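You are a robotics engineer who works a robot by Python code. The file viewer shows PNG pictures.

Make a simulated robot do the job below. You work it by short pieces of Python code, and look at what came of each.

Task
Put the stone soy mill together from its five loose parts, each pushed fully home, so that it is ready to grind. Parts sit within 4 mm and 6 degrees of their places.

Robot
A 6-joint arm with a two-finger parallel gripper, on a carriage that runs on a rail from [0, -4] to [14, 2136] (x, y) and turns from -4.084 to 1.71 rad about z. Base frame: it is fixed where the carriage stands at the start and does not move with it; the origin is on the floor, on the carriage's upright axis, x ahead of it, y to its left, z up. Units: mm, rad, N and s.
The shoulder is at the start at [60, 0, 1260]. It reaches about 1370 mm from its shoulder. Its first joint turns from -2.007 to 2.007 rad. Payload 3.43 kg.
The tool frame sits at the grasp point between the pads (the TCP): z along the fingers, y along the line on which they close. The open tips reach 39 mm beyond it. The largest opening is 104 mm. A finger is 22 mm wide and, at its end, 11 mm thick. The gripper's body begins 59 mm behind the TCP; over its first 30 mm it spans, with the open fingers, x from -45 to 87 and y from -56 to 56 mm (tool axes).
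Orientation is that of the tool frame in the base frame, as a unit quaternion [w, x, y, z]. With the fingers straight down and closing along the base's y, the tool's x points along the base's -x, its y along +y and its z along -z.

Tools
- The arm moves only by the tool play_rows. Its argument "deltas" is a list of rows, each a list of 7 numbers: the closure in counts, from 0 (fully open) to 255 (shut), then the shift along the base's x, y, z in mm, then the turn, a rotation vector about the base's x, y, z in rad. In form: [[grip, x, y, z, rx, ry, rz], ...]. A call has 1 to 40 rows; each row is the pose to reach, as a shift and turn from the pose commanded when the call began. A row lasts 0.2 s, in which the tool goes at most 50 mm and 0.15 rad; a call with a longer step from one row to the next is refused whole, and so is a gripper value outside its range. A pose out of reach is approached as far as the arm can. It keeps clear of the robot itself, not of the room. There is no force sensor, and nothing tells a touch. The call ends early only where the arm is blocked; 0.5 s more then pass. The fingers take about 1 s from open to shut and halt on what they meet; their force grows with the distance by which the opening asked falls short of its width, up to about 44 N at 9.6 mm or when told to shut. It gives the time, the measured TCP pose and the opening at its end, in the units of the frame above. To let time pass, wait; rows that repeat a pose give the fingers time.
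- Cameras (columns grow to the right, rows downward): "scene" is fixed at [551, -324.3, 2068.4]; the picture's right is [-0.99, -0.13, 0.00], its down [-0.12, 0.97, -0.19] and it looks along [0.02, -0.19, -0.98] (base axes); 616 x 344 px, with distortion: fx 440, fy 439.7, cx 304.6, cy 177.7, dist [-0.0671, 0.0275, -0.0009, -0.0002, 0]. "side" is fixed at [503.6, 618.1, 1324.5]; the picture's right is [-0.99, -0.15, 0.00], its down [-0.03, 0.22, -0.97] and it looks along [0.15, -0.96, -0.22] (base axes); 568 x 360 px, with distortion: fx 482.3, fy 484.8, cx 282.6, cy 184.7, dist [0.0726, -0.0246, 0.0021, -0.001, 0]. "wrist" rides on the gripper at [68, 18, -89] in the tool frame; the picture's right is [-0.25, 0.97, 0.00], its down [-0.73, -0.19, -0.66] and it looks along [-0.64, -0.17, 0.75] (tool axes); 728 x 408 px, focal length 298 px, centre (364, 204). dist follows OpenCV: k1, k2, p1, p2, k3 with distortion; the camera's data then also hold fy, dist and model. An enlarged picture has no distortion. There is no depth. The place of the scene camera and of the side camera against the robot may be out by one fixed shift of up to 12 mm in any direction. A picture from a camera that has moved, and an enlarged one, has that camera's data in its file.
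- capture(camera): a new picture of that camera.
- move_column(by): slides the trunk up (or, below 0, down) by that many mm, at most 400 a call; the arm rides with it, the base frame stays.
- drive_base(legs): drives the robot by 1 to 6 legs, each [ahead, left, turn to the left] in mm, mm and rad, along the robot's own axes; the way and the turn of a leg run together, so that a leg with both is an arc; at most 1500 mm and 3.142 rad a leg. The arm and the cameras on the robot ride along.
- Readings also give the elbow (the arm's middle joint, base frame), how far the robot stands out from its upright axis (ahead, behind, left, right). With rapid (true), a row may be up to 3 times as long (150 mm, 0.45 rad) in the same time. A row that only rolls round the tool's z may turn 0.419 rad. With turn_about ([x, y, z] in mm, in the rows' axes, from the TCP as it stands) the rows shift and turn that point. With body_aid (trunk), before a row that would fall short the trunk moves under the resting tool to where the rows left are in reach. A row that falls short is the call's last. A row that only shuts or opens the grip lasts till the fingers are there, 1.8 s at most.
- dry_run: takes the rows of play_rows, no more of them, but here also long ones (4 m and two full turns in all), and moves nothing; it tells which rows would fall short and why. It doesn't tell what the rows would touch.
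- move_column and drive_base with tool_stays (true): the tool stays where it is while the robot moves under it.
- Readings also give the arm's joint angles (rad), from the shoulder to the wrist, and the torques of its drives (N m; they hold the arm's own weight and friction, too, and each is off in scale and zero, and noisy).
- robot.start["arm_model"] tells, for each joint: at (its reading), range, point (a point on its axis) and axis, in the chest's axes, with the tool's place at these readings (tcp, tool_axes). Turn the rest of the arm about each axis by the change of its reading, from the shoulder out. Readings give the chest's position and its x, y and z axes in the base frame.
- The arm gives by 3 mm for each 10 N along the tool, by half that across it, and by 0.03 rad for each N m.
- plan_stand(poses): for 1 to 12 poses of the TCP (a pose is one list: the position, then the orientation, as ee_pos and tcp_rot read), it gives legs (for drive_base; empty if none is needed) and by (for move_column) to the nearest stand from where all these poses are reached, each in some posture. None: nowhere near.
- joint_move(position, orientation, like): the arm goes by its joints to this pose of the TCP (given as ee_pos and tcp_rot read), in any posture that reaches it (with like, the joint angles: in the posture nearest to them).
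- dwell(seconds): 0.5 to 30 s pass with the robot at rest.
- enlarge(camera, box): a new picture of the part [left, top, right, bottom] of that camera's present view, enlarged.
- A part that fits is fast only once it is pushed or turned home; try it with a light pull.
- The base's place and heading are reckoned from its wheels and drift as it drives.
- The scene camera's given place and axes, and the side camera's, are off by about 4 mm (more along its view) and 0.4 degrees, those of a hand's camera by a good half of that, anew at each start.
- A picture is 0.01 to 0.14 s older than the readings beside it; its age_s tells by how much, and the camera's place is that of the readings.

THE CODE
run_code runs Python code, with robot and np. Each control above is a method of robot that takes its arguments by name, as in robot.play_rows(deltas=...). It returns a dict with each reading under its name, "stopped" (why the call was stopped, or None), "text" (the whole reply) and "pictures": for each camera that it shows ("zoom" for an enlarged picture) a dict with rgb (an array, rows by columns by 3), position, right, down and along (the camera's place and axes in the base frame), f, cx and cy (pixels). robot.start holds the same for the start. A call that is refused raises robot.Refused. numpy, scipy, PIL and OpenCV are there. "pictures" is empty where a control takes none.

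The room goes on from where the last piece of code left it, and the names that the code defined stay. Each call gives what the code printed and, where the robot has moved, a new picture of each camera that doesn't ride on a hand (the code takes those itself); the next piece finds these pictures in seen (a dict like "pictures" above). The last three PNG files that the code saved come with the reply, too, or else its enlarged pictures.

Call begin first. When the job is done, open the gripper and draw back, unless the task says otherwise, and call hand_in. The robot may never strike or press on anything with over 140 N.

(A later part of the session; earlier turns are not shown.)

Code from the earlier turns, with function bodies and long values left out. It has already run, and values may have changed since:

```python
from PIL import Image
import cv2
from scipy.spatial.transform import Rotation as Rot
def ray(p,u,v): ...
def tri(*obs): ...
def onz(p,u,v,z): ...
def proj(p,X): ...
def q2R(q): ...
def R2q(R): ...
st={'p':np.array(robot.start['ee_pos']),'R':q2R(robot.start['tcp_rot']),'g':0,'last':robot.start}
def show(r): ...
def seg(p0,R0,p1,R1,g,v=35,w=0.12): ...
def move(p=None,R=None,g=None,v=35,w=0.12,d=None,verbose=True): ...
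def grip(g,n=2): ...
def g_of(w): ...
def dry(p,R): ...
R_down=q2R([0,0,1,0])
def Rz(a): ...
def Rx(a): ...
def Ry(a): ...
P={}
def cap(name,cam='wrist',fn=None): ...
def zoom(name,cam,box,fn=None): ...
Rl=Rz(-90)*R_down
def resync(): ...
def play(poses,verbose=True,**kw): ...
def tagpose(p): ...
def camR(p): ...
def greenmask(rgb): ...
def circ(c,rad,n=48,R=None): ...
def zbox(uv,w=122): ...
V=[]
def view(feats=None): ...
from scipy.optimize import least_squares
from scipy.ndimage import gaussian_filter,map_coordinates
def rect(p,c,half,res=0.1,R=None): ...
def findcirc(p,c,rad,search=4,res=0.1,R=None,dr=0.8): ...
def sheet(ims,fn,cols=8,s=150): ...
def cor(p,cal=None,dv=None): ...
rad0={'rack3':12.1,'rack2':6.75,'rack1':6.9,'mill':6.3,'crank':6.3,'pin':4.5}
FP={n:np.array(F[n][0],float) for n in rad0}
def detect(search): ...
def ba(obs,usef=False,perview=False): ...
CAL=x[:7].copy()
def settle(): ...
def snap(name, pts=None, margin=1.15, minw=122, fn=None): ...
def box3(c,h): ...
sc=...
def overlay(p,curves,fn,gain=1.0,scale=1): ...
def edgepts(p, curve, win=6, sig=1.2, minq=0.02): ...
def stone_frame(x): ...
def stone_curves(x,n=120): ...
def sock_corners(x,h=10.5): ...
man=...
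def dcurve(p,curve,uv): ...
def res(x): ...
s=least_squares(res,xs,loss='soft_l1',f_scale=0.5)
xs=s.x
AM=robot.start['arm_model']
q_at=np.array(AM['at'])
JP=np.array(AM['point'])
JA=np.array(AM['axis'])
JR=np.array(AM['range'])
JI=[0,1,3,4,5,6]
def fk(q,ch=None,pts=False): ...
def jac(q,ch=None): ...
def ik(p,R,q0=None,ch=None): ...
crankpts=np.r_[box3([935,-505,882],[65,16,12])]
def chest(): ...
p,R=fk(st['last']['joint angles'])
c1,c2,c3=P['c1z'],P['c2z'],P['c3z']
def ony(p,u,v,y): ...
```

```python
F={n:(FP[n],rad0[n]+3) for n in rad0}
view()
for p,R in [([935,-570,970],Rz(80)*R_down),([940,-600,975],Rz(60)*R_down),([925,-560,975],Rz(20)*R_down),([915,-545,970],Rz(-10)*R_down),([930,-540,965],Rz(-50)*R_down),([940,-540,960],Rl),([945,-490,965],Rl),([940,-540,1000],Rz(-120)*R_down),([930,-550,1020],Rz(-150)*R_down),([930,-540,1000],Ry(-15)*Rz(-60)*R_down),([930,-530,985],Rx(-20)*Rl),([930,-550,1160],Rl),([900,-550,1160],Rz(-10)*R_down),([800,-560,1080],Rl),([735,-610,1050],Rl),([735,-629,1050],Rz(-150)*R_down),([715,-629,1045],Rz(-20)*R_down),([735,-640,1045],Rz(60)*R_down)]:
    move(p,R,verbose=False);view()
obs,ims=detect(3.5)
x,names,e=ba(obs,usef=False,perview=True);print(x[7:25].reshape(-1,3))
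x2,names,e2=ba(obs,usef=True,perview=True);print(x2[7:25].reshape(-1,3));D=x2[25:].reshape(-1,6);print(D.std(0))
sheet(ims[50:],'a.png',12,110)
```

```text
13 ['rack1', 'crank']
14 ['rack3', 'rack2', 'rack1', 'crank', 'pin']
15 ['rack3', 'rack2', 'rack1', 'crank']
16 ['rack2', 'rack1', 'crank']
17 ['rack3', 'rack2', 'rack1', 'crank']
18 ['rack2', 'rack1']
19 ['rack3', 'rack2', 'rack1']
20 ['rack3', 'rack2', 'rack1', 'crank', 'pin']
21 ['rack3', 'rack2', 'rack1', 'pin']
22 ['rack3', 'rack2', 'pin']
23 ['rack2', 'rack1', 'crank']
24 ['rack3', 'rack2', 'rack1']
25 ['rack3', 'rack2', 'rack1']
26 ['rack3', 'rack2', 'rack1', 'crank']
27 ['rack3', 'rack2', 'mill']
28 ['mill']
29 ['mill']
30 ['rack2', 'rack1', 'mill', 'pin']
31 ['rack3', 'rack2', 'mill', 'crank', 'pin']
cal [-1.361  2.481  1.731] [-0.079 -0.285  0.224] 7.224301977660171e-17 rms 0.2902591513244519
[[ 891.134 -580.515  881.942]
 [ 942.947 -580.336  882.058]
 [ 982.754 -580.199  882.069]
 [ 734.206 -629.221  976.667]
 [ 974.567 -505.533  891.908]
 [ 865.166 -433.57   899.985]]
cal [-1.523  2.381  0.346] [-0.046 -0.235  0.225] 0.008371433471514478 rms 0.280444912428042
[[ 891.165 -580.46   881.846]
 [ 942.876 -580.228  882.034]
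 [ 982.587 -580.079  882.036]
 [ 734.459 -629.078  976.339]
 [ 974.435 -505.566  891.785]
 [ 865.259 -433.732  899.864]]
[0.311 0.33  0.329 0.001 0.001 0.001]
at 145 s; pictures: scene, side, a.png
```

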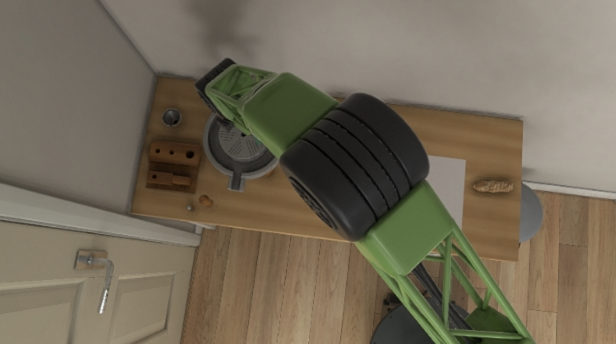

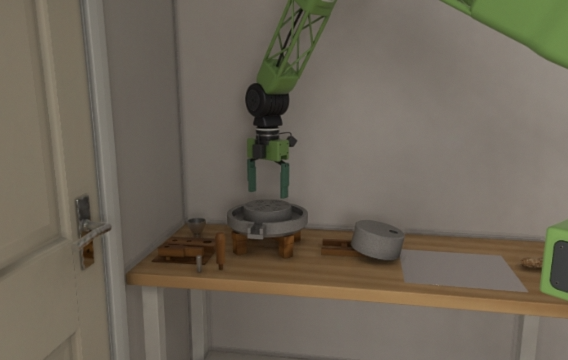

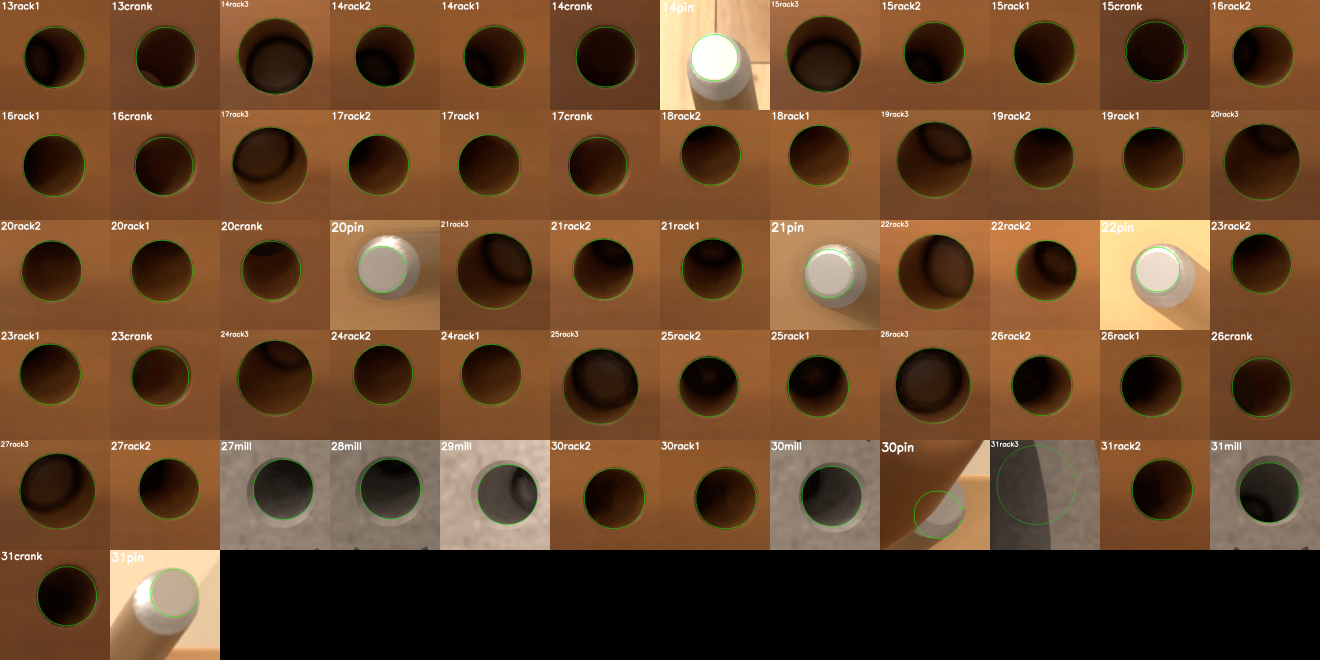

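```python
obs=[o for o in obs if (o[0],o[1]) not in[(30,'pin'),(31,'rack3')]]
from scipy.sparse import lil_matrix
def ba2(obs,usef,sp=0.35,sr=0.0015):
    names=list(FP);nv=len(V);n0=7+3*len(names)
    def res(x):
        cal=x[:7].copy();out=[]
        if not usef: cal[6]=0
        for i,n,uv,r_,s in obs:
            k=names.index(n);X=x[7+3*k:10+3*k]
            z=cor(V[i]['z'][n],cal,x[n0+6*i:][:6]);d=(X-z['position'])@z['along']
            out+=list((proj(z,X)[0]-uv)*d/z['f']/(0.08 if n.startswith('rack') else 0.2))
        D=x[n0:].reshape(-1,6)
        return np.r_[out,x[:3]/3,x[6]/0.02,(D[:,:3]/sp).ravel(),(D[:,3:]/sr).ravel()]
    x0=np.r_[CAL,np.concatenate([FP[n] for n in names]),np.zeros(6*nv)]
    s=least_squares(res,x0,x_scale='jac',max_nfev=12)
    cov=np.linalg.inv(s.jac.T@s.jac);sd=np.sqrt(np.diag(cov))
    print('cal',s.x[:3],np.degrees(s.x[3:6]),s.x[6],'cost',2*s.cost,'dof',2*len(obs)-n0);print('sd',sd[:3],np.degrees(sd[3:6]),sd[6])
    print(np.c_[s.x[7:n0].reshape(-1,3),sd[7:n0].reshape(-1,3)]);D=s.x[n0:].reshape(-1,6);print(D[:,:3].std(0),D[:,3:].std(0)*1000,np.sqrt((s.fun[:2*len(obs)]**2).mean()))
    return s.x
xa=ba2(obs,False);xb=ba2(obs,True)
# camera pose against the tool readings
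O=np.array([v['tR'].inv().apply(v['full']['position']-v['tp']) for v in V]);print(O.mean(0),O.std(0))
RR=Rot.from_matrix([v['tR'].inv().as_matrix()@camR(v['full']) for v in V]);Rm=RR.mean();print((RR*Rm.inv()).as_rotvec().std(0)*1000)
print('cmd err',np.array([v['tp']-v['cp'] for v in V]).mean(0),np.array([v['tp']-v['cp'] for v in V]).std(0))
print('cmd rerr',np.array([(v['tR']*v['cR'].inv()).as_rotvec() for v in V]).mean(0)*1000,np.array([(v['tR']*v['cR'].inv()).as_rotvec() for v in V]).std(0)*1000)
```

```text
cal [-1.342  2.398  1.405] [-0.118 -0.306  0.237] 7.036160221464146e-21 cost 123.2353145102957 dof 195
sd [0.19  0.505 0.543] [0.045 0.052 0.055] 0.02
[[ 891.056 -580.572  881.99     0.108    0.107    0.72 ]
 [ 942.922 -580.451  881.969    0.119    0.121    0.718]
 [ 982.808 -580.338  881.963    0.145    0.149    0.719]
 [ 734.069 -629.125  976.857    0.176    0.192    0.729]
 [ 974.619 -505.523  891.798    0.164    0.154    0.725]
 [ 865.015 -433.24   899.931    0.19     0.184    0.732]]
[0.244 0.257 0.25 ] [1.157 0.945 0.754] 0.38696350258738077
cal [-1.389  2.295  0.922] [-0.107 -0.289  0.237] 0.0035825959339569743 cost 117.07797993458848 dof 195
sd [0.192 0.508 0.577] [0.045 0.053 0.055] 0.0014479552926346545
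[[ 891.075 -580.54   881.946    0.108    0.108    0.721]
 [ 942.875 -580.395  881.961    0.121    0.123    0.719]
 [ 982.694 -580.273  881.959    0.152    0.152    0.72 ]
 [ 734.21  -629.057  976.642    0.186    0.195    0.735]
 [ 974.541 -505.557  891.725    0.167    0.154    0.727]
 [ 865.072 -433.361  899.841    0.191    0.19     0.734]]
[0.23  0.258 0.238] [1.181 0.909 0.772] 0.36955116579961167
[ 68.424  17.936 -89.447] [0.936 0.846 0.674]
[1.407 1.497 1.223]
cmd err [-0.731  0.225 -0.244] [0.72  0.74  0.674]
cmd rerr [-0.174 -1.467 -0.913] [4.627 4.104 2.959]
at 145 s; pictures: none, as the robot has not moved
```

```python
CAL=xa[:7].copy();CAL[6]=0
for k,n in enumerate(FP): FP[n]=xa[7+3*k:10+3*k].copy()
CO=O.mean(0);CRm=Rm
def toolfrom(praw):
    R=Rot.from_matrix(camR(praw))*CRm.inv();return np.array(praw['position'])-R.apply(CO),R
E=np.array([toolfrom(v['full'])[0]-v['cp'] for v in V]);print(E.mean(0),E.std(0))
def snap(name,pts=None,margin=1.15,minw=122,fn=None,save=True):
    p=robot.capture(camera='wrist')['pictures']['wrist'];tp,tR=toolfrom(p)
    p['tp']=tp;p['tR']=tR;p['cp']=st['p'].copy();p['cR']=st['R'];P[name]=cor(p)
    if pts is None:
        if save: Image.fromarray(p['rgb']).save(fn or name+'.png')
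        return P[name]
    uv=proj(P[name],pts);c=(uv.max(0)+uv.min(0))/2
    w=min(726,max(minw,margin*np.ptp(uv[:,0]),margin*np.ptp(uv[:,1])*728/408))
    z=robot.enlarge(camera='wrist',box=zbox(c,w))['pictures']['zoom'];z['tp']=tp;z['tR']=tR
    P[name+'z']=cor(z)
    if save: Image.fromarray(z['rgb']).save(fn or name+'z.png')
    return P[name+'z']
def where(v=True):
    tp,tR=toolfrom(robot.capture(camera='wrist')['pictures']['wrist'])
    if v: print('tool',tp,'err',tp-st['p'],'rerr(mrad)',(tR*st['R'].inv()).as_rotvec()*1000)
    return tp,tR
def vz(i,n): return cor(V[i]['z'][n],None,xa[25+6*i:][:6])
m=FP['mill'];pn=FP['pin']
overlay(vz(29,'mill'),[circ(m,6.4),circ(m+[0,0,1.5],7.9),circ(m+[0,0,-20],6.4),circ(m+[0,0,-26],6.4)],'a.png',1.5)
overlay(vz(31,'mill'),[circ(m,6.4),circ(m+[0,0,1.5],7.9),circ(m+[0,0,-20],6.4),circ(m+[0,0,-26],6.4)],'b.png',1.5)
overlay(vz(12,'pin'),[circ(pn,4.5),circ(pn+[0,0,-3],6),circ(pn+[0,0,-40],6),circ(pn+[0,0,-44],6)],'c.png')
```

```text
[-1.028  0.761 -0.245] [0.802 0.712 0.654]
at 145 s; pictures: a.png, b.png, c.png
```

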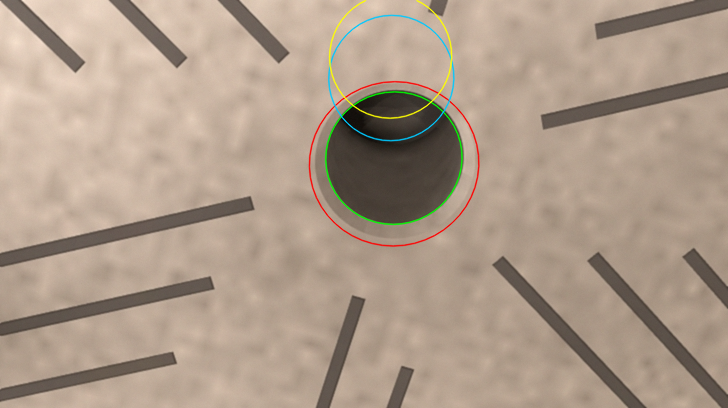

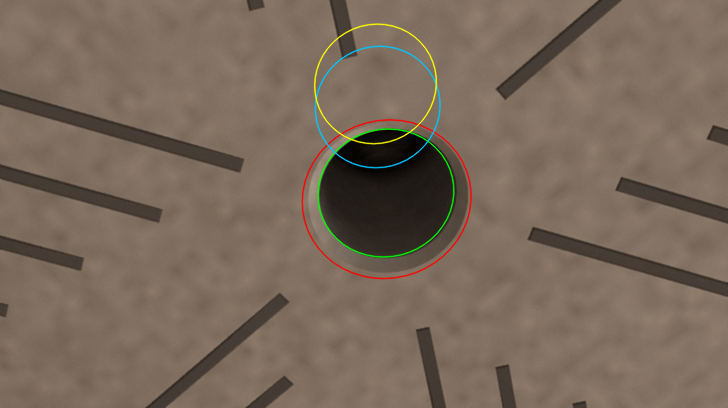

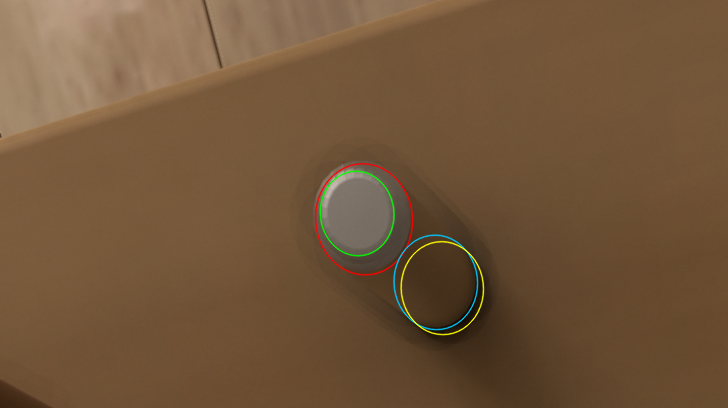

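```python
move([800,-520,1080],R_down,verbose=False)
move([865,-433.2,1010],R_down,g=g_of(36));grip(g_of(36),3);settle();where()
def fingercurves(p,w):
    out=[]
    for s in(-1,1):
        out.append(p['tp']+p['tR'].apply([[-11,s*w/2,39],[11,s*w/2,39],[11,s*w/2,-20],[-11,s*w/2,-20]]))
    return out
p=snap('f1',st['p']+st['R'].apply(box3([0,0,10],[12,30,32])),save=False)
overlay(p,fingercurves(p,st['last']['width'])+[circ(pn,4.5)],'a.png',1.3)
```

```text
t 149.2 pos [866.8, -433.2, 1009.2] err [ 1.8  0.  -0.8] rerr [ 0.006 -0.002  0.   ] w 35.5 stop None
   q [-0.274, 1.025, 0.0, 1.52, 0.007, 0.599, -0.452] tau [2.41, -70.26, -1.79, -7.89, 0.64, 0.23, 0.33]
t 149.9 pos [866.6, -433.0, 1009.5] err [ 1.6  0.2 -0.5] rerr [ 0.006 -0.004  0.   ] w 35.5 stop None
   q [-0.274, 1.025, 0.0, 1.52, 0.009, 0.597, -0.454] tau [2.57, -69.3, -1.23, -8.31, 0.61, 0.27, 0.27]
tool [ 866.295 -433.533 1008.666] err [ 1.295 -0.333 -1.334] rerr(mrad) [ 4.032 -1.244 -2.305]
at 150 s; pictures: scene, side, a.png
```

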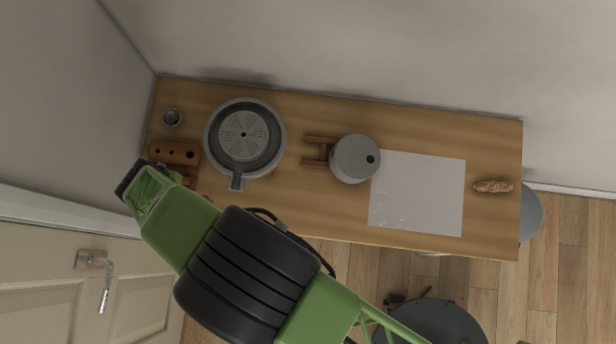

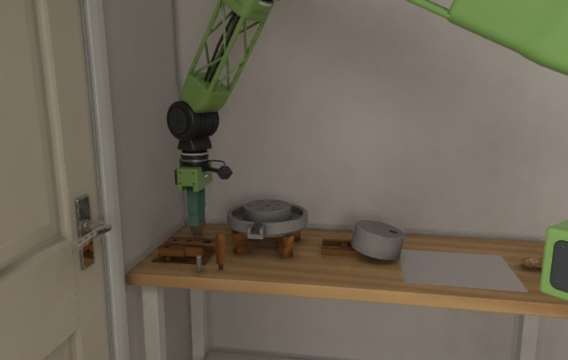

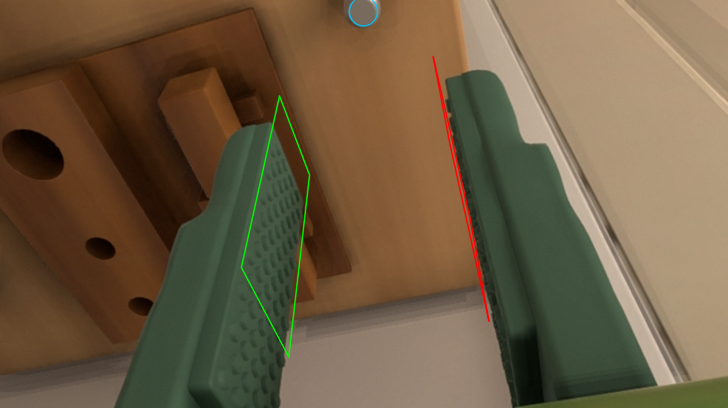

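```python
def intool(p):
    q=dict(p);Ri=p['tR'].inv();q['position']=Ri.apply(p['position']-p['tp'])
    for k in('right','down','along'): q[k]=Ri.apply(p[k])
    return q
raw=V[20]['full'];q=cor(raw);q['tp'],q['tR']=toolfrom(raw);T=intool(q);print(T['position'])
def mirror(p):
    q=dict(p);M=np.array([1,-1,1.])
    for k in('position','right','down','along'): q[k]=p[k]*M
    return q
for n,r_,l_ in [('tip near',(484,82),(257,140)),('tip far',(484,125),(276,173)),('rear near',(567,179),(199,251)),('rear far',(555,231),(229,286))]:
    print(n,*tri((T,*r_),(mirror(T),*l_)),ony(T,*r_,53),ony(T,*l_,-53))
Tz=intool(P['f1z'])
print(ony(Tz,272,124,-18.7),ony(Tz,303,203,-18.7))
I=cv2.resize(raw['rgb'],None,fx=2,fy=2,interpolation=cv2.INTER_CUBIC);Image.fromarray(I[100:700]).save('a.png')
```

```text
[ 66.122  15.947 -89.963]
tip near [ 9.375 53.999 41.18 ] [0.01, 0.01] [10.855 53.    37.733] [ 10.195 -53.     39.311]
tip far [-11.463  54.047  41.606] [0.06, 0.06] [-9.376 53.    37.961] [-10.255 -53.     39.665]
rear near [  8.086  54.671 -27.74 ] [0.16, 0.16] [ 10.707  53.    -30.323] [  9.342 -53.    -29.318]
rear far [ -8.242  52.721 -30.682] [0.13, 0.13] [ -8.721  53.    -30.129] [ -8.63  -53.    -30.544]
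[  9.967 -18.7    28.091] [-11.191 -18.7    27.543]
at 150 s; pictures: a.png
```

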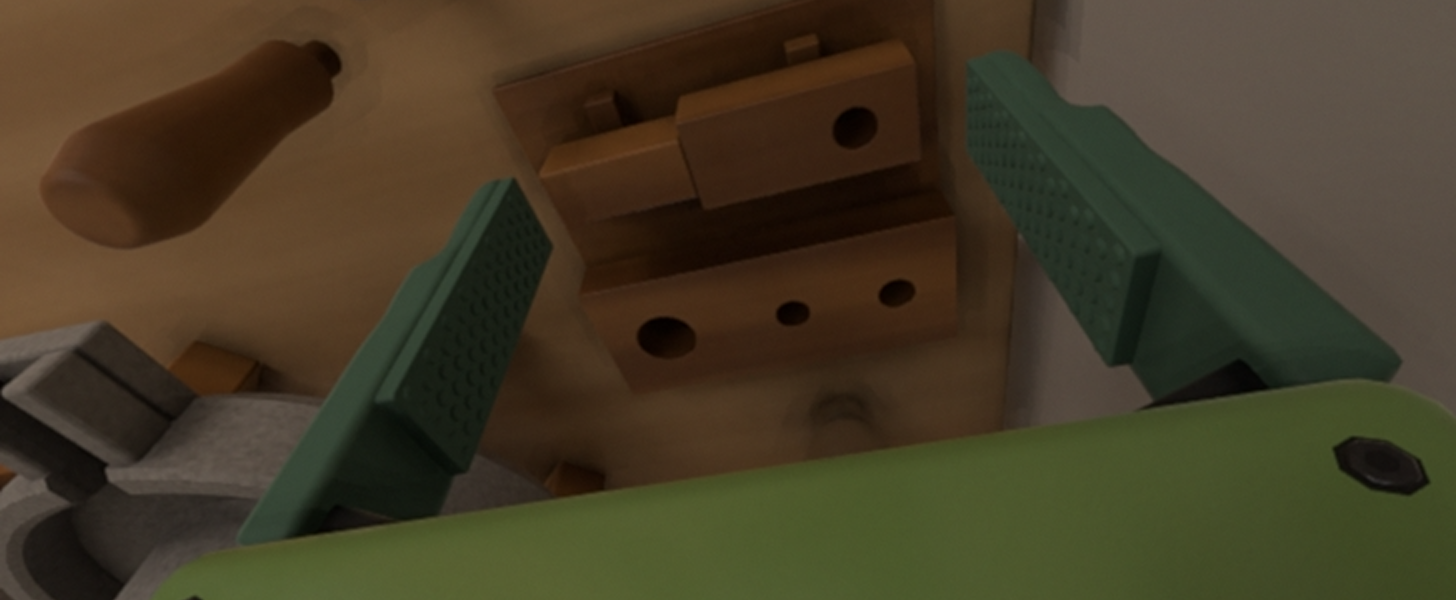

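```python
ims=[];FW={}
for w in (0,12,22,30,50,75):
    grip(g_of(w),3);settle();ww=st['last']['width']
    p=snap(f'fw{w}',st['p']+st['R'].apply(box3([0,0,26],[12,w/2+6,12])),save=False,minw=200)
    Tz=intool(p);FW[w]=(ww,Tz)
    I=np.clip(p['rgb']*1.4,0,255).astype(np.uint8).copy()
    for z in (15,20,25,30,35,40):
        for s in(-1,):
            uv=proj(Tz,[[10.3,s*(ww/2+1),z],[-10.3,s*(ww/2+1),z]])-0.5
            for a in uv: cv2.circle(I,tuple(int(round(t)) for t in a),2,(255,255,0) if z%10==0 else (255,0,0),-1)
    cv2.putText(I,f'w={ww}',(5,25),0,0.8,(255,255,255),2);ims.append(I)
Image.fromarray(np.vstack([np.hstack(ims[i:i+2]) for i in(0,2,4)])).save('a.png')
```

```text
t 151.6 pos [866.5, -433.0, 1009.5] err [ 1.5  0.2 -0.5] rerr [ 0.006 -0.004  0.   ] w 0.0 stop None
   q [-0.274, 1.025, 0.0, 1.52, 0.009, 0.599, -0.454] tau [2.4, -70.15, -1.16, -8.33, 0.66, 0.38, 0.37]
t 153.1 pos [866.5, -433.0, 1009.5] err [ 1.5  0.2 -0.5] rerr [ 0.006 -0.004  0.   ] w 12.0 stop None
   q [-0.274, 1.025, 0.0, 1.52, 0.009, 0.599, -0.454] tau [2.55, -69.6, -1.31, -8.22, 0.72, 0.32, 0.34]
t 154.6 pos [866.5, -433.0, 1009.5] err [ 1.5  0.2 -0.5] rerr [ 0.006 -0.004  0.   ] w 22.1 stop None
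   q [-0.274, 1.025, 0.0, 1.52, 0.009, 0.599, -0.454] tau [2.32, -69.96, -1.54, -9.52, 0.72, 0.25, 0.34]
t 156.2 pos [866.6, -433.0, 1009.5] err [ 1.6  0.2 -0.5] rerr [ 0.006 -0.004  0.   ] w 29.8 stop None
   q [-0.274, 1.025, 0.0, 1.52, 0.009, 0.599, -0.454] tau [3.1, -69.18, -2.21, -7.68, 0.66, 0.26, 0.35]
t 157.6 pos [866.5, -433.0, 1009.5] err [ 1.5  0.2 -0.5] rerr [ 0.006 -0.004  0.   ] w 49.9 stop None
   q [-0.274, 1.025, 0.0, 1.52, 0.009, 0.599, -0.454] tau [2.12, -69.65, -2.27, -8.74, 0.62, 0.24, 0.43]
t 159.3 pos [866.6, -433.0, 1009.5] err [ 1.6  0.2 -0.5] rerr [ 0.006 -0.004  0.   ] w 74.5 stop None
   q [-0.274, 1.025, 0.0, 1.52, 0.009, 0.599, -0.454] tau [1.88, -69.61, -1.72, -9.26, 0.63, 0.4, 0.52]
at 160 s; pictures: scene, side, a.png
```

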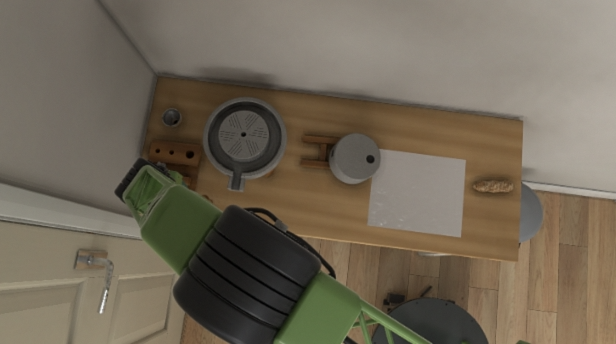

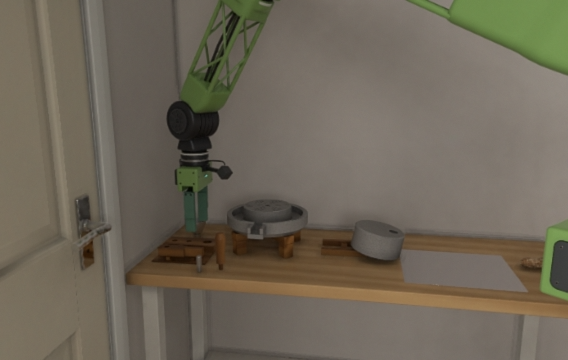

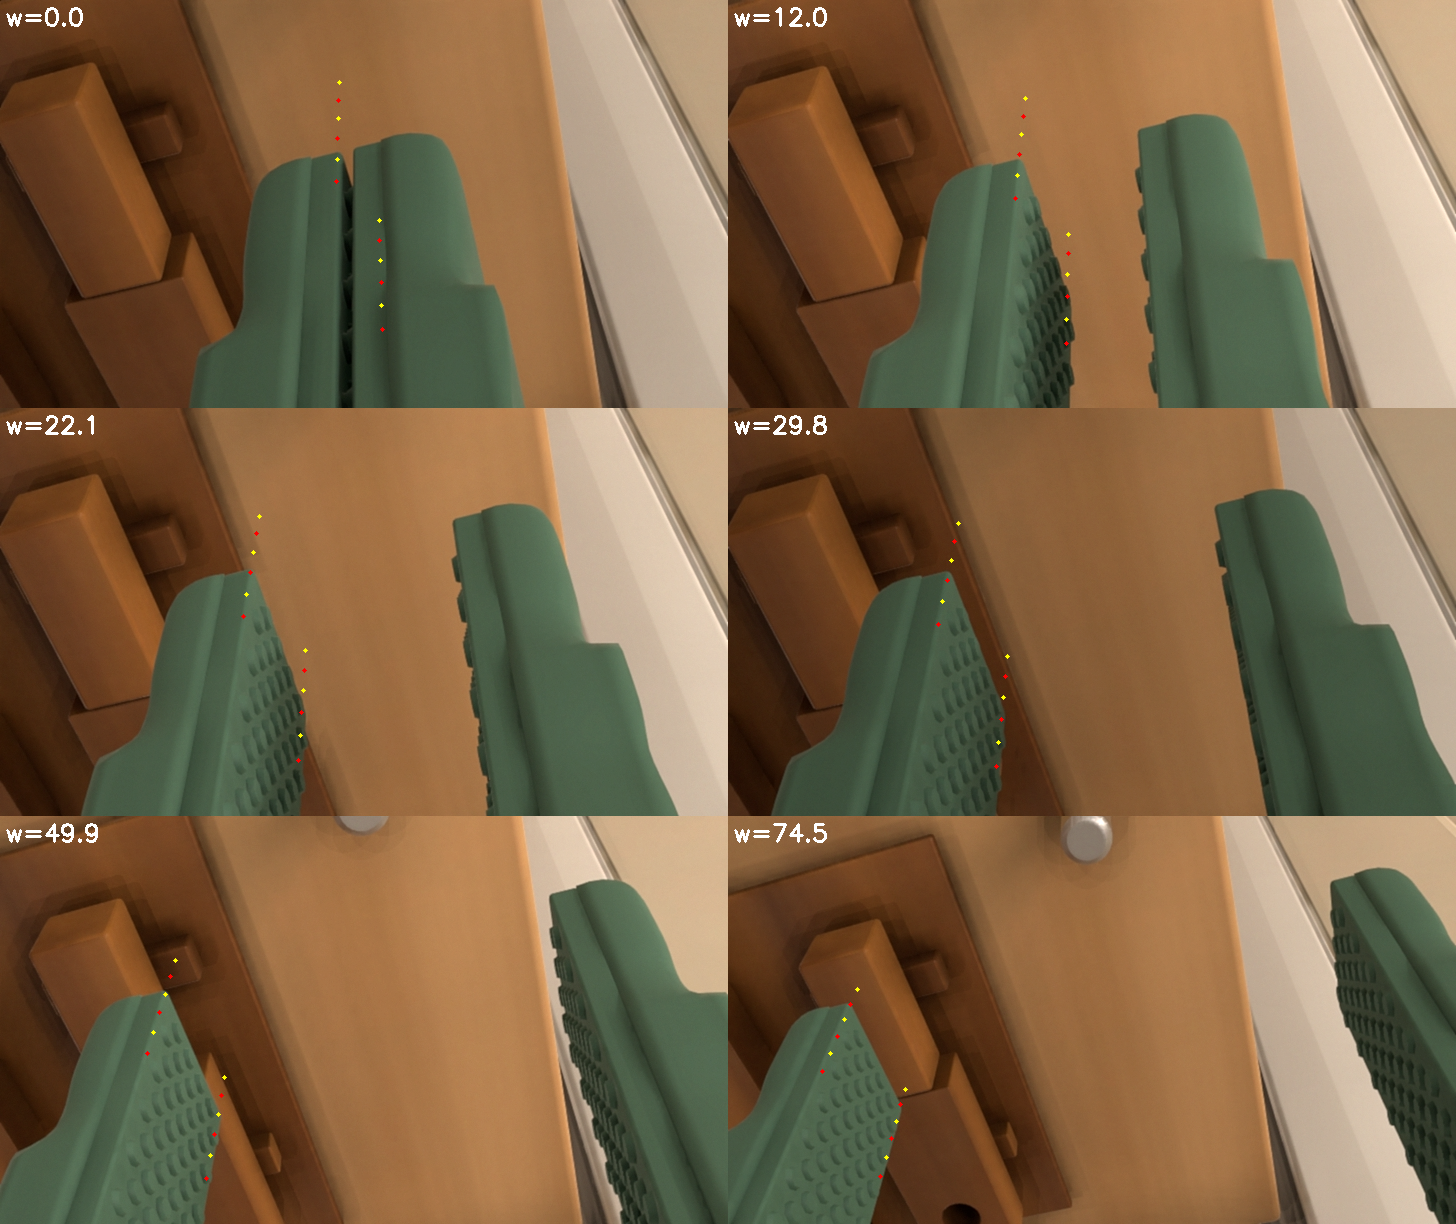

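```python
def tipz(w): return 21.6+0.178*w
def servo(p,R,n=3,tol=0.35,rtol=0.003,v=True):
    p=np.array(p,float)
    for i in range(n+1):
        settle();tp,tR=where(False);e=p-tp;er=(R*tR.inv()).as_rotvec()
        if v: print('servo',i,e,er*1000)
        if i==n or (np.abs(e).max()<tol and np.abs(er).max()<rtol): break
        play([(st['g'],st['p']+e*0.8,Rot.from_rotvec(er*0.7)*st['R'])]*2,False)
    return tp,tR
grip(g_of(30),2)
move([865,-433.2,945],R_down,v=25,verbose=False)
servo([865,-433.2,945],R_down)
p=snap('p1',np.r_[box3(pn,[8,20,20])],save=False,minw=200)
overlay(p,[circ(pn,4.5),circ(pn+[0,0,-40],6)],'a.png',1.2)
```

```text
t 160.8 pos [866.5, -433.0, 1009.5] err [ 1.5  0.2 -0.5] rerr [ 0.006 -0.004  0.   ] w 30.4 stop None
   q [-0.274, 1.025, 0.0, 1.52, 0.009, 0.599, -0.454] tau [2.08, -68.92, -0.97, -8.06, 0.7, 0.35, 0.43]
servo 0 [-1.091 -0.927  0.328] [-4.671  1.491  3.726]
servo 1 [ 0.997  1.158 -0.296] [4.36 2.39 1.94]
servo 2 [-0.009 -0.148  0.698] [3.552 1.237 1.44 ]
servo 3 [ 0.172  0.195 -0.061] [-3.912  2.597  1.593]
at 166 s; pictures: scene, side, a.png
```

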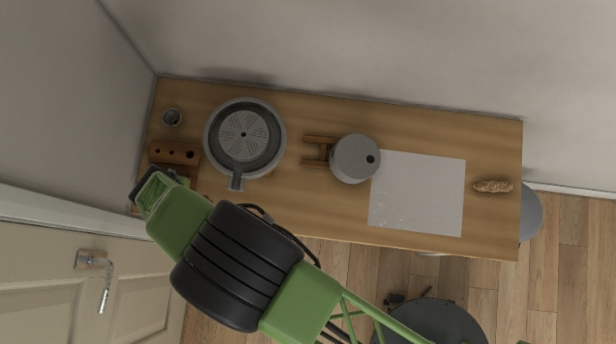

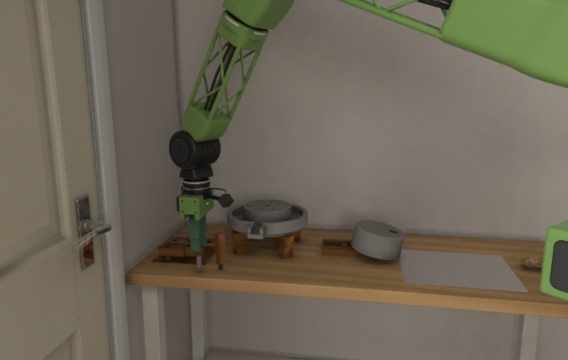

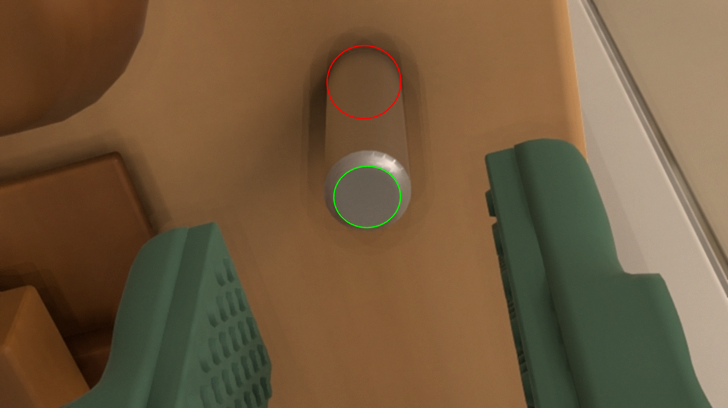

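```python
move(d=[0,0,-37.5],v=15);settle();where()
grip(g_of(14),2);grip(255,2);settle();where()
move(d=[0,0,30],v=15);settle()
p=snap('p2',st['p']+st['R'].apply(box3([0,0,30],[8,12,22])),save=False,minw=150)
c0=p['tp']+p['tR'].apply([0,0,7.5]);c1_=p['tp']+p['tR'].apply([0,0,47.5])
overlay(p,[circ(c0,4.5,R=p['tR']),circ(c1_,6,R=p['tR'])],'a.png',1.2)
zoom('sd','side',[160,200,260,290],'b.png');
```

```text
t 167.2 pos [864.0, -432.6, 909.1] err [-0.918  0.534  1.016] rerr [ 0.002 -0.008 -0.007] w 30.4 stop None
   q [-0.274, 1.143, 0.0, 1.497, 0.01, 0.501, -0.456] tau [2.09, -72.48, -1.63, -6.83, 0.56, 0.14, 0.38]
tool [ 864.765 -433.01   908.993] err [-0.153  0.124  0.909] rerr(mrad) [ 2.493 -6.827 -7.907]
t 168.5 pos [863.9, -432.5, 909.3] err [-1.018  0.634  1.216] rerr [ 0.004 -0.006 -0.003] w 14.2 stop None
   q [-0.274, 1.143, 0.0, 1.499, 0.01, 0.501, -0.461] tau [2.32, -72.58, -1.32, -7.36, 0.55, 0.27, 0.31]
t 169.5 pos [863.9, -432.5, 909.1] err [-1.018  0.634  1.016] rerr [ 0.004 -0.006 -0.003] w 12.0 stop None
   q [-0.274, 1.143, 0.0, 1.499, 0.01, 0.501, -0.461] tau [2.11, -73.07, -1.91, -8.33, 0.68, 0.24, 0.38]
tool [ 864.386 -431.62   909.137] err [-0.532  1.513  1.053] rerr(mrad) [ 3.092 -4.693 -1.543]
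t 170.9 pos [866.0, -433.6, 938.6] err [ 1.082 -0.466  0.516] rerr [ 0.004 -0.006 -0.003] w 12.0 stop None
   q [-0.274, 1.107, 0.0, 1.506, 0.01, 0.529, -0.461] tau [2.0, -70.79, -1.52, -7.8, 0.74, 0.42, 0.37]
at 171 s; pictures: scene, side, a.png, b.png
```

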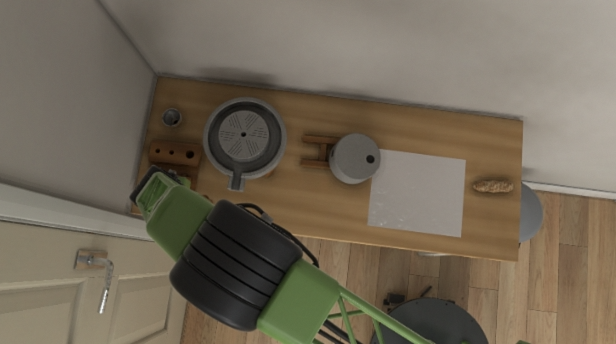

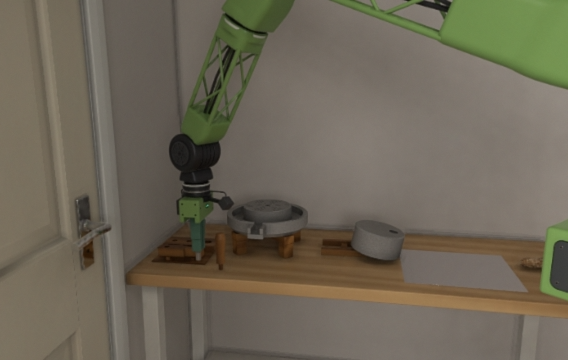

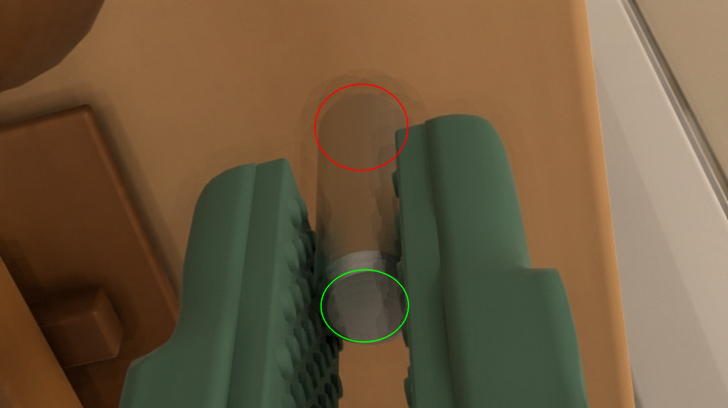

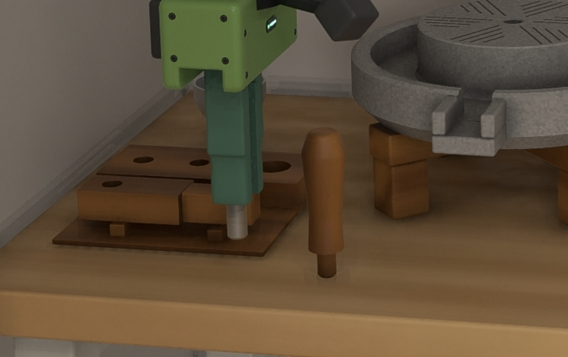

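```python
move([865,-433,1070],R_down,verbose=False)
move([m[0],m[1],1070],R_down,verbose=False)
move([m[0],m[1],1036],R_down,v=15,verbose=False)
servo([m[0],m[1],1036],R_down,n=1)
p=snap('p3',np.r_[st['p']+st['R'].apply(box3([0,0,35],[8,12,22])),circ(m,9)],save=False,minw=122)
overlay(p,[circ(p['tp']+p['tR'].apply([0,0,8.5]),4.5,R=p['tR']),circ(p['tp']+p['tR'].apply([0,0,47]),6,R=p['tR']),circ(m,6.4)],'a.png',1.0)
Image.fromarray(p['rgb']).save('c.png')
zoom('sd','side',[220,170,315,230],'b.png');
```

```text
servo 0 [ 1.305 -0.65   0.312] [-3.519  2.9    6.631]
servo 1 [ 0.308 -1.943 -1.016] [ 5.029  5.419 -2.949]
at 178 s; pictures: scene, side, a.png, c.png, b.png
```

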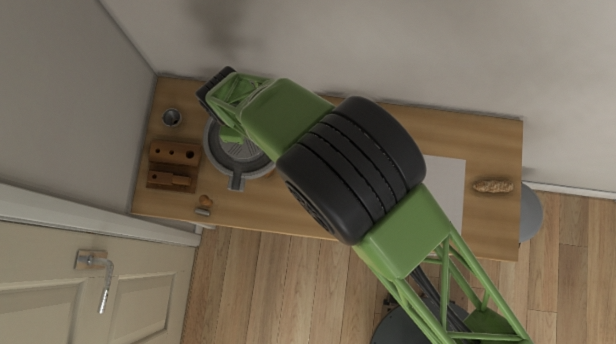

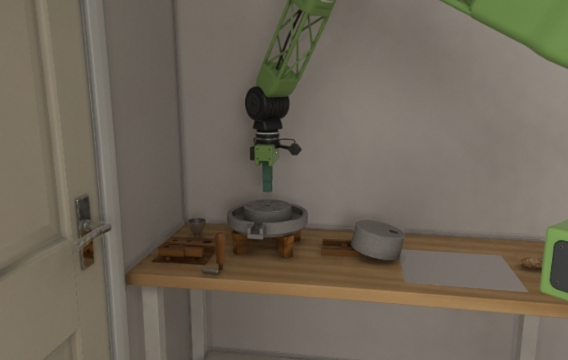

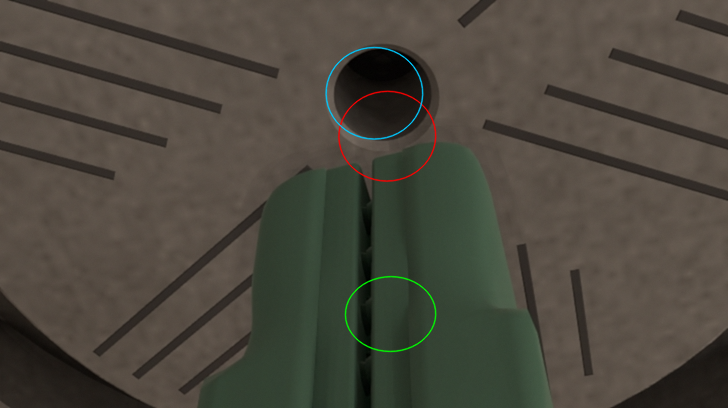

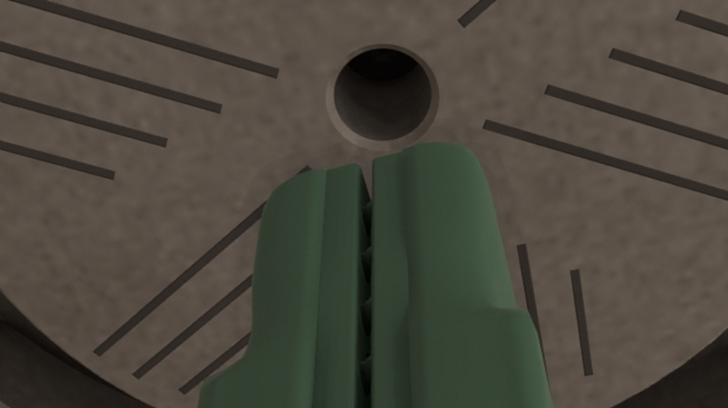

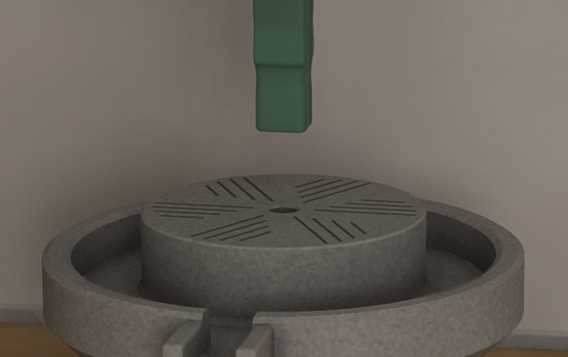

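```python
print(st['last']['text'])
zoom('sd','side',[160,215,260,290],'a.png');zoom('sc','scene',[160,175,250,230],'b.png')
move([m[0],m[1],1080],R_down,verbose=False)
move([830,-450,1060],R_down,g=g_of(80),verbose=False);settle()
snap('p4',box3([840,-430,880],[40,35,25]),fn='c.png');
```

```text
clock: 178.1
ee_pos: [733.6, -628.4, 1036.7]
tcp_rot: [0.002, -0.001, 1.0, -0.003]
width: 0.0
joint angles: [-0.014, 0.988, 0.0, 1.539, -0.002, 0.607, -0.71]
joint torques: [2.12, -68.68, -1.24, -7.6, 0.68, 0.28, 0.32]
elbow: [502.5, -429.7, 1602.3]
trunk travel left (down, up): [-875.0, 115.0]
robot x, y, heading: [0.6, 0.1, -0.722]
stands out: [1024.0, 1655.0, 1874.0, 265.0]
chest position: [0.9, -1.2, 1261.0]
chest axes: [[0.7502, -0.6613, 0.0], [0.6613, 0.7502, 0.0], [0.0, 0.0, 1.0]]
at 181 s; pictures: scene, side, a.png, b.png, c.png
```

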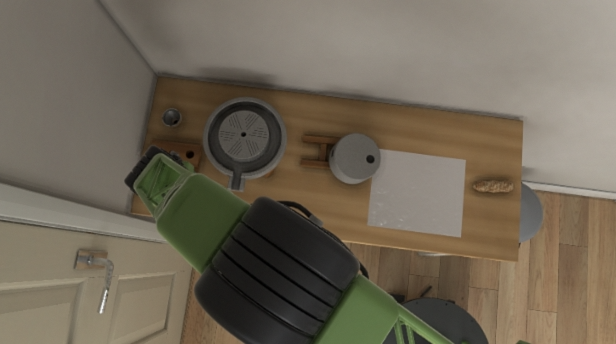

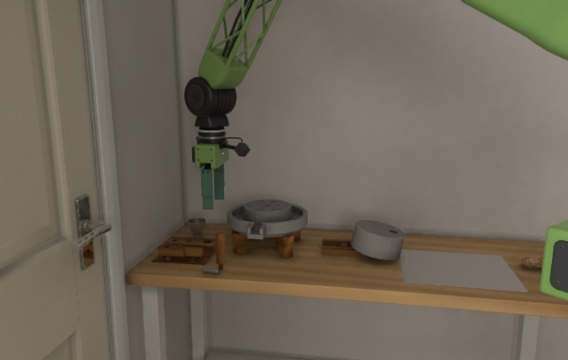

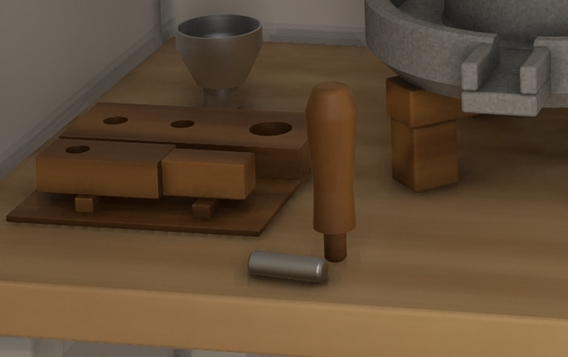

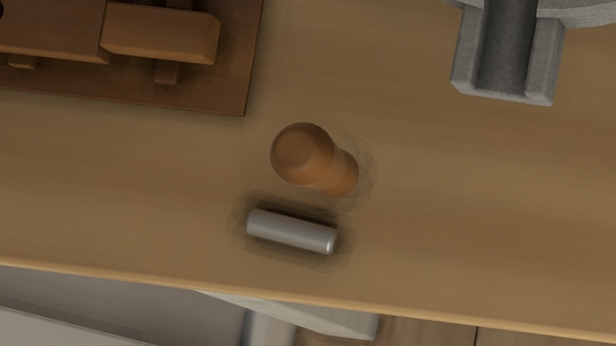

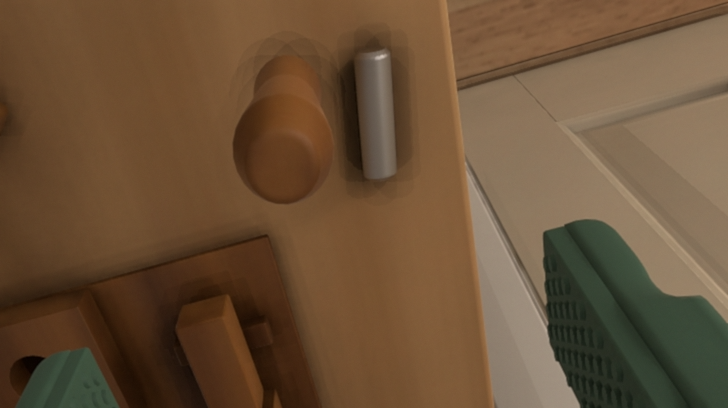

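```python
LOG=[]
_play=play
def play(poses,verbose=True,**kw):
    r=_play(poses,verbose,**kw);LOG.append((r['clock'],r['ee_pos'],r['width'],r['joint torques']));return r
hp=np.r_[box3([821,-453,905],[16,16,50]),box3([837,-426,865],[22,8,8])]
move([840,-440,1030],Rl,verbose=False);settle();snap('h1',hp)
move([850,-440,1030],Rz(-170)*R_down,verbose=False);settle();snap('h2',hp)
zoom('sd','side',[180,220,250,285],'b.png');
```

```text
at 189 s; pictures: scene, side, h1z.png, h2z.png, b.png
```

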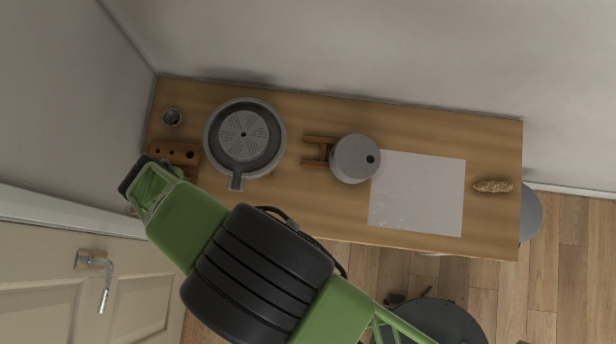

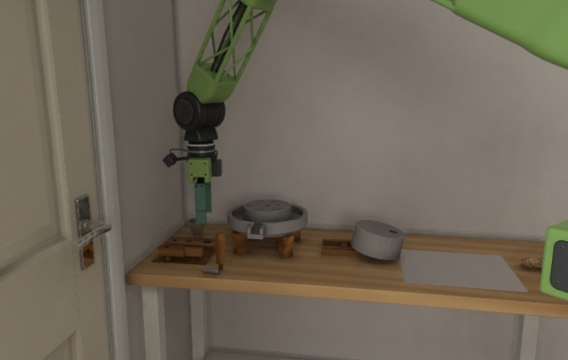

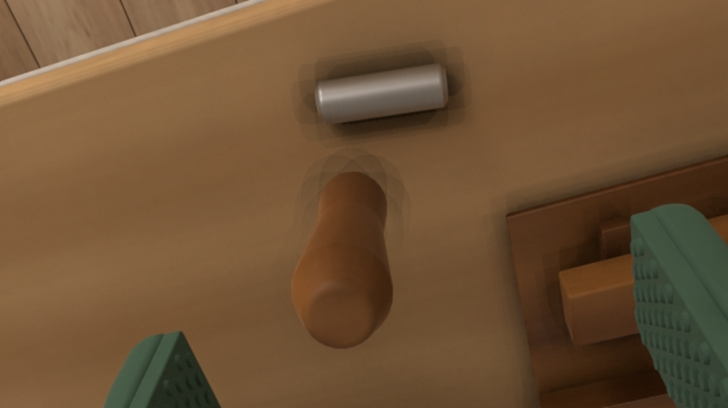

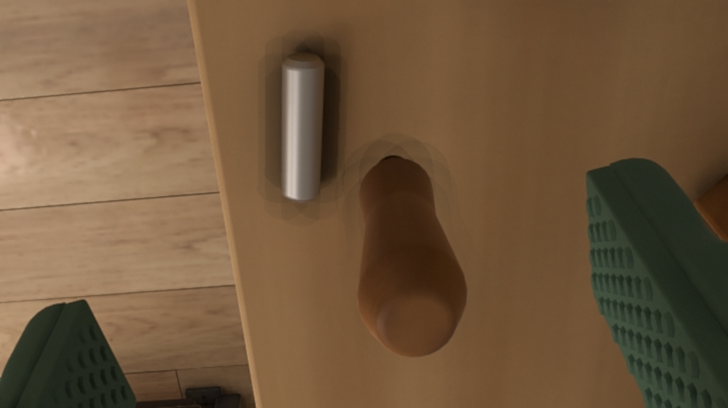

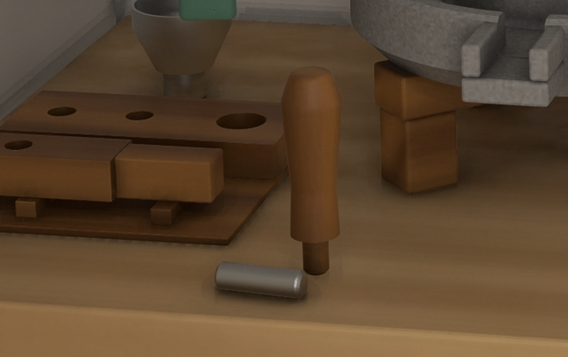

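```python
h1,h2,p4=P['h1z'],P['h2z'],P['p4z']
print('pin mid',tri((h1,381.5,94),(h2,302.3,126.5),(p4,376,115)))
a_=onz(h1,316,101.5,865.5);b_=onz(h1,448,86.5,865.5);print(a_,b_,np.degrees(np.arctan2(*(b_-a_)[[1,0]])))
for p,(u1,v1,u2,v2) in ((h2,(303.5,70,301.3,190)),(p4,(373,58,379.5,172))):
    a_=onz(p,u1,v1,865.5);b_=onz(p,u2,v2,865.5);print(a_,b_,np.degrees(np.arctan((b_-a_)[1]/(b_-a_)[0])))
print('handle top',tri((h1,342,316),(h2,415,323),(p4,284,167)))
hc=tri((h1,342,316),(h2,415,323),(p4,284,167))[0]
# handle profile from the side zoom, scaled by range
sd=P['sd'];dist=np.linalg.norm(hc-sd['position']);k=((hc-sd['position'])@sd['along'])/sd['f'];print(k)
def cyl(c,d,r,L):
    d=np.array(d)/np.linalg.norm(d);R=Rot.align_vectors([d],[[0,0,1]])[0]
    return [circ(np.array(c)+d*t,r,R=R) for t in(-L/2,L/2)]
pm=tri((h1,381.5,94),(h2,302.3,126.5),(p4,376,115))[0]
hcur=[circ(hc,8),circ([hc[0],hc[1],hc[2]-16],14.5),circ([hc[0],hc[1],877],12),circ([hc[0],hc[1],859.5],6)]
for p,f in((h1,'a.png'),(h2,'b.png'),(p4,'c.png')): overlay(p,cyl(pm,[1,-0.07,0],6,36)+hcur,f,1.2)
```

```text
pin mid (array([ 834.78 , -427.926,  865.944]), [0.75, 1.36, 1.25])
[ 813.826 -424.534  865.5  ] [ 854.252 -431.214  865.5  ] -9.382346185523488
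[ 850.275 -431.238  865.5  ] [ 816.048 -426.872  865.5  ] -7.270504166638925
[ 818.552 -424.272  865.5  ] [ 853.867 -429.318  865.5  ] -8.132212413552972
handle top (array([ 818.444, -453.716,  953.516]), [0.3, 1.18, 1.1])
0.43424386452113944
at 189 s; pictures: a.png, b.png, c.png
```

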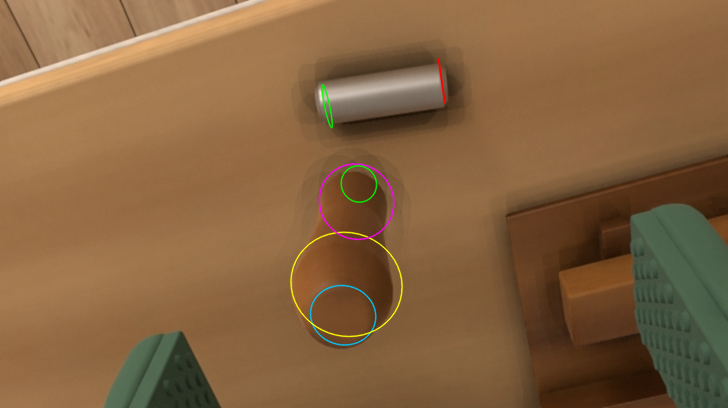

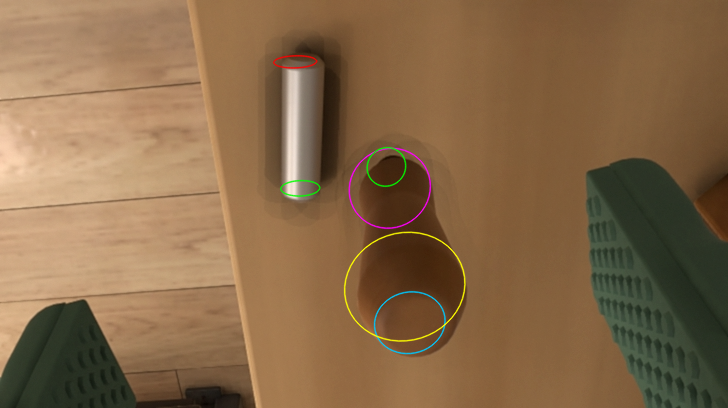

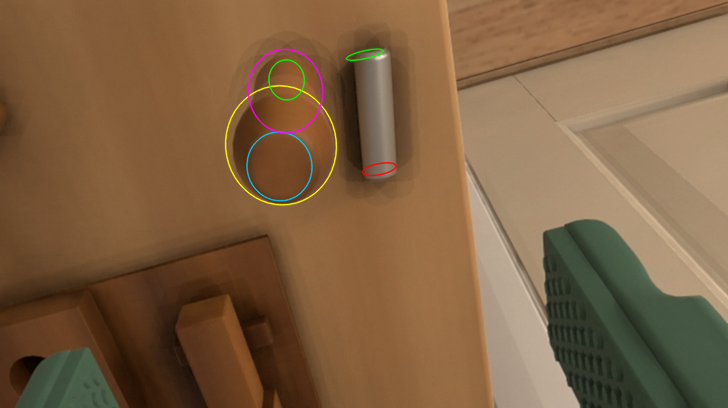

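```python
HND=np.array([817.7,-453.9,953.5]);ZT=859.7
pm=np.array([834.7,-427.8,865.8]);pd=Rz(-8.3).apply([1,0,0])
Rp=Rz(-8.3)*Ry(25)*Rz(-180)*R_down
print(Rp.as_matrix().T)
tipc=pm+7*pd;tipc[2]=864.7
tp_=tipc-Rp.apply([0,0,23.8]);print(tp_,ik(tp_,Rp))
for az in (120,140,160,180,100):
    # insertion: tool comes from azimuth az, 65 deg from vertical, camera on top
    Ri=Rz(az)*Ry(65)*Rz(-180)*R_down
    print(az,ik(m+[0,0,35]-Ri.apply([0,0,23.8]),Ri,q0=[0,0.8,0,2.0,0,-1,0]))
```

```text
[[ 0.897 -0.131 -0.423]
 [-0.144 -0.99  -0.   ]
 [-0.418  0.061 -0.906]]
[ 851.58  -430.262  886.27 ] (array([-0.3  ,  1.266,  0.   ,  1.243, -0.133,  1.059,  2.954]), np.True_)
120 (array([-0.118,  1.045,  0.   ,  2.011,  0.461, -1.058, -0.042]), np.True_)
140 (array([-0.012,  1.041,  0.   ,  2.048, -0.012, -1.082,  0.001]), np.True_)
160 (array([ 0.092,  1.046,  0.   ,  2.008, -0.486, -1.056,  0.045]), np.True_)
180 (array([ 0.172,  1.062,  0.   ,  1.897, -0.973, -1.026,  0.166]), np.True_)
100 (array([-0.199,  1.061,  0.   ,  1.904,  0.947, -1.026, -0.158]), np.True_)
at 189 s; pictures: none, as the robot has not moved
```

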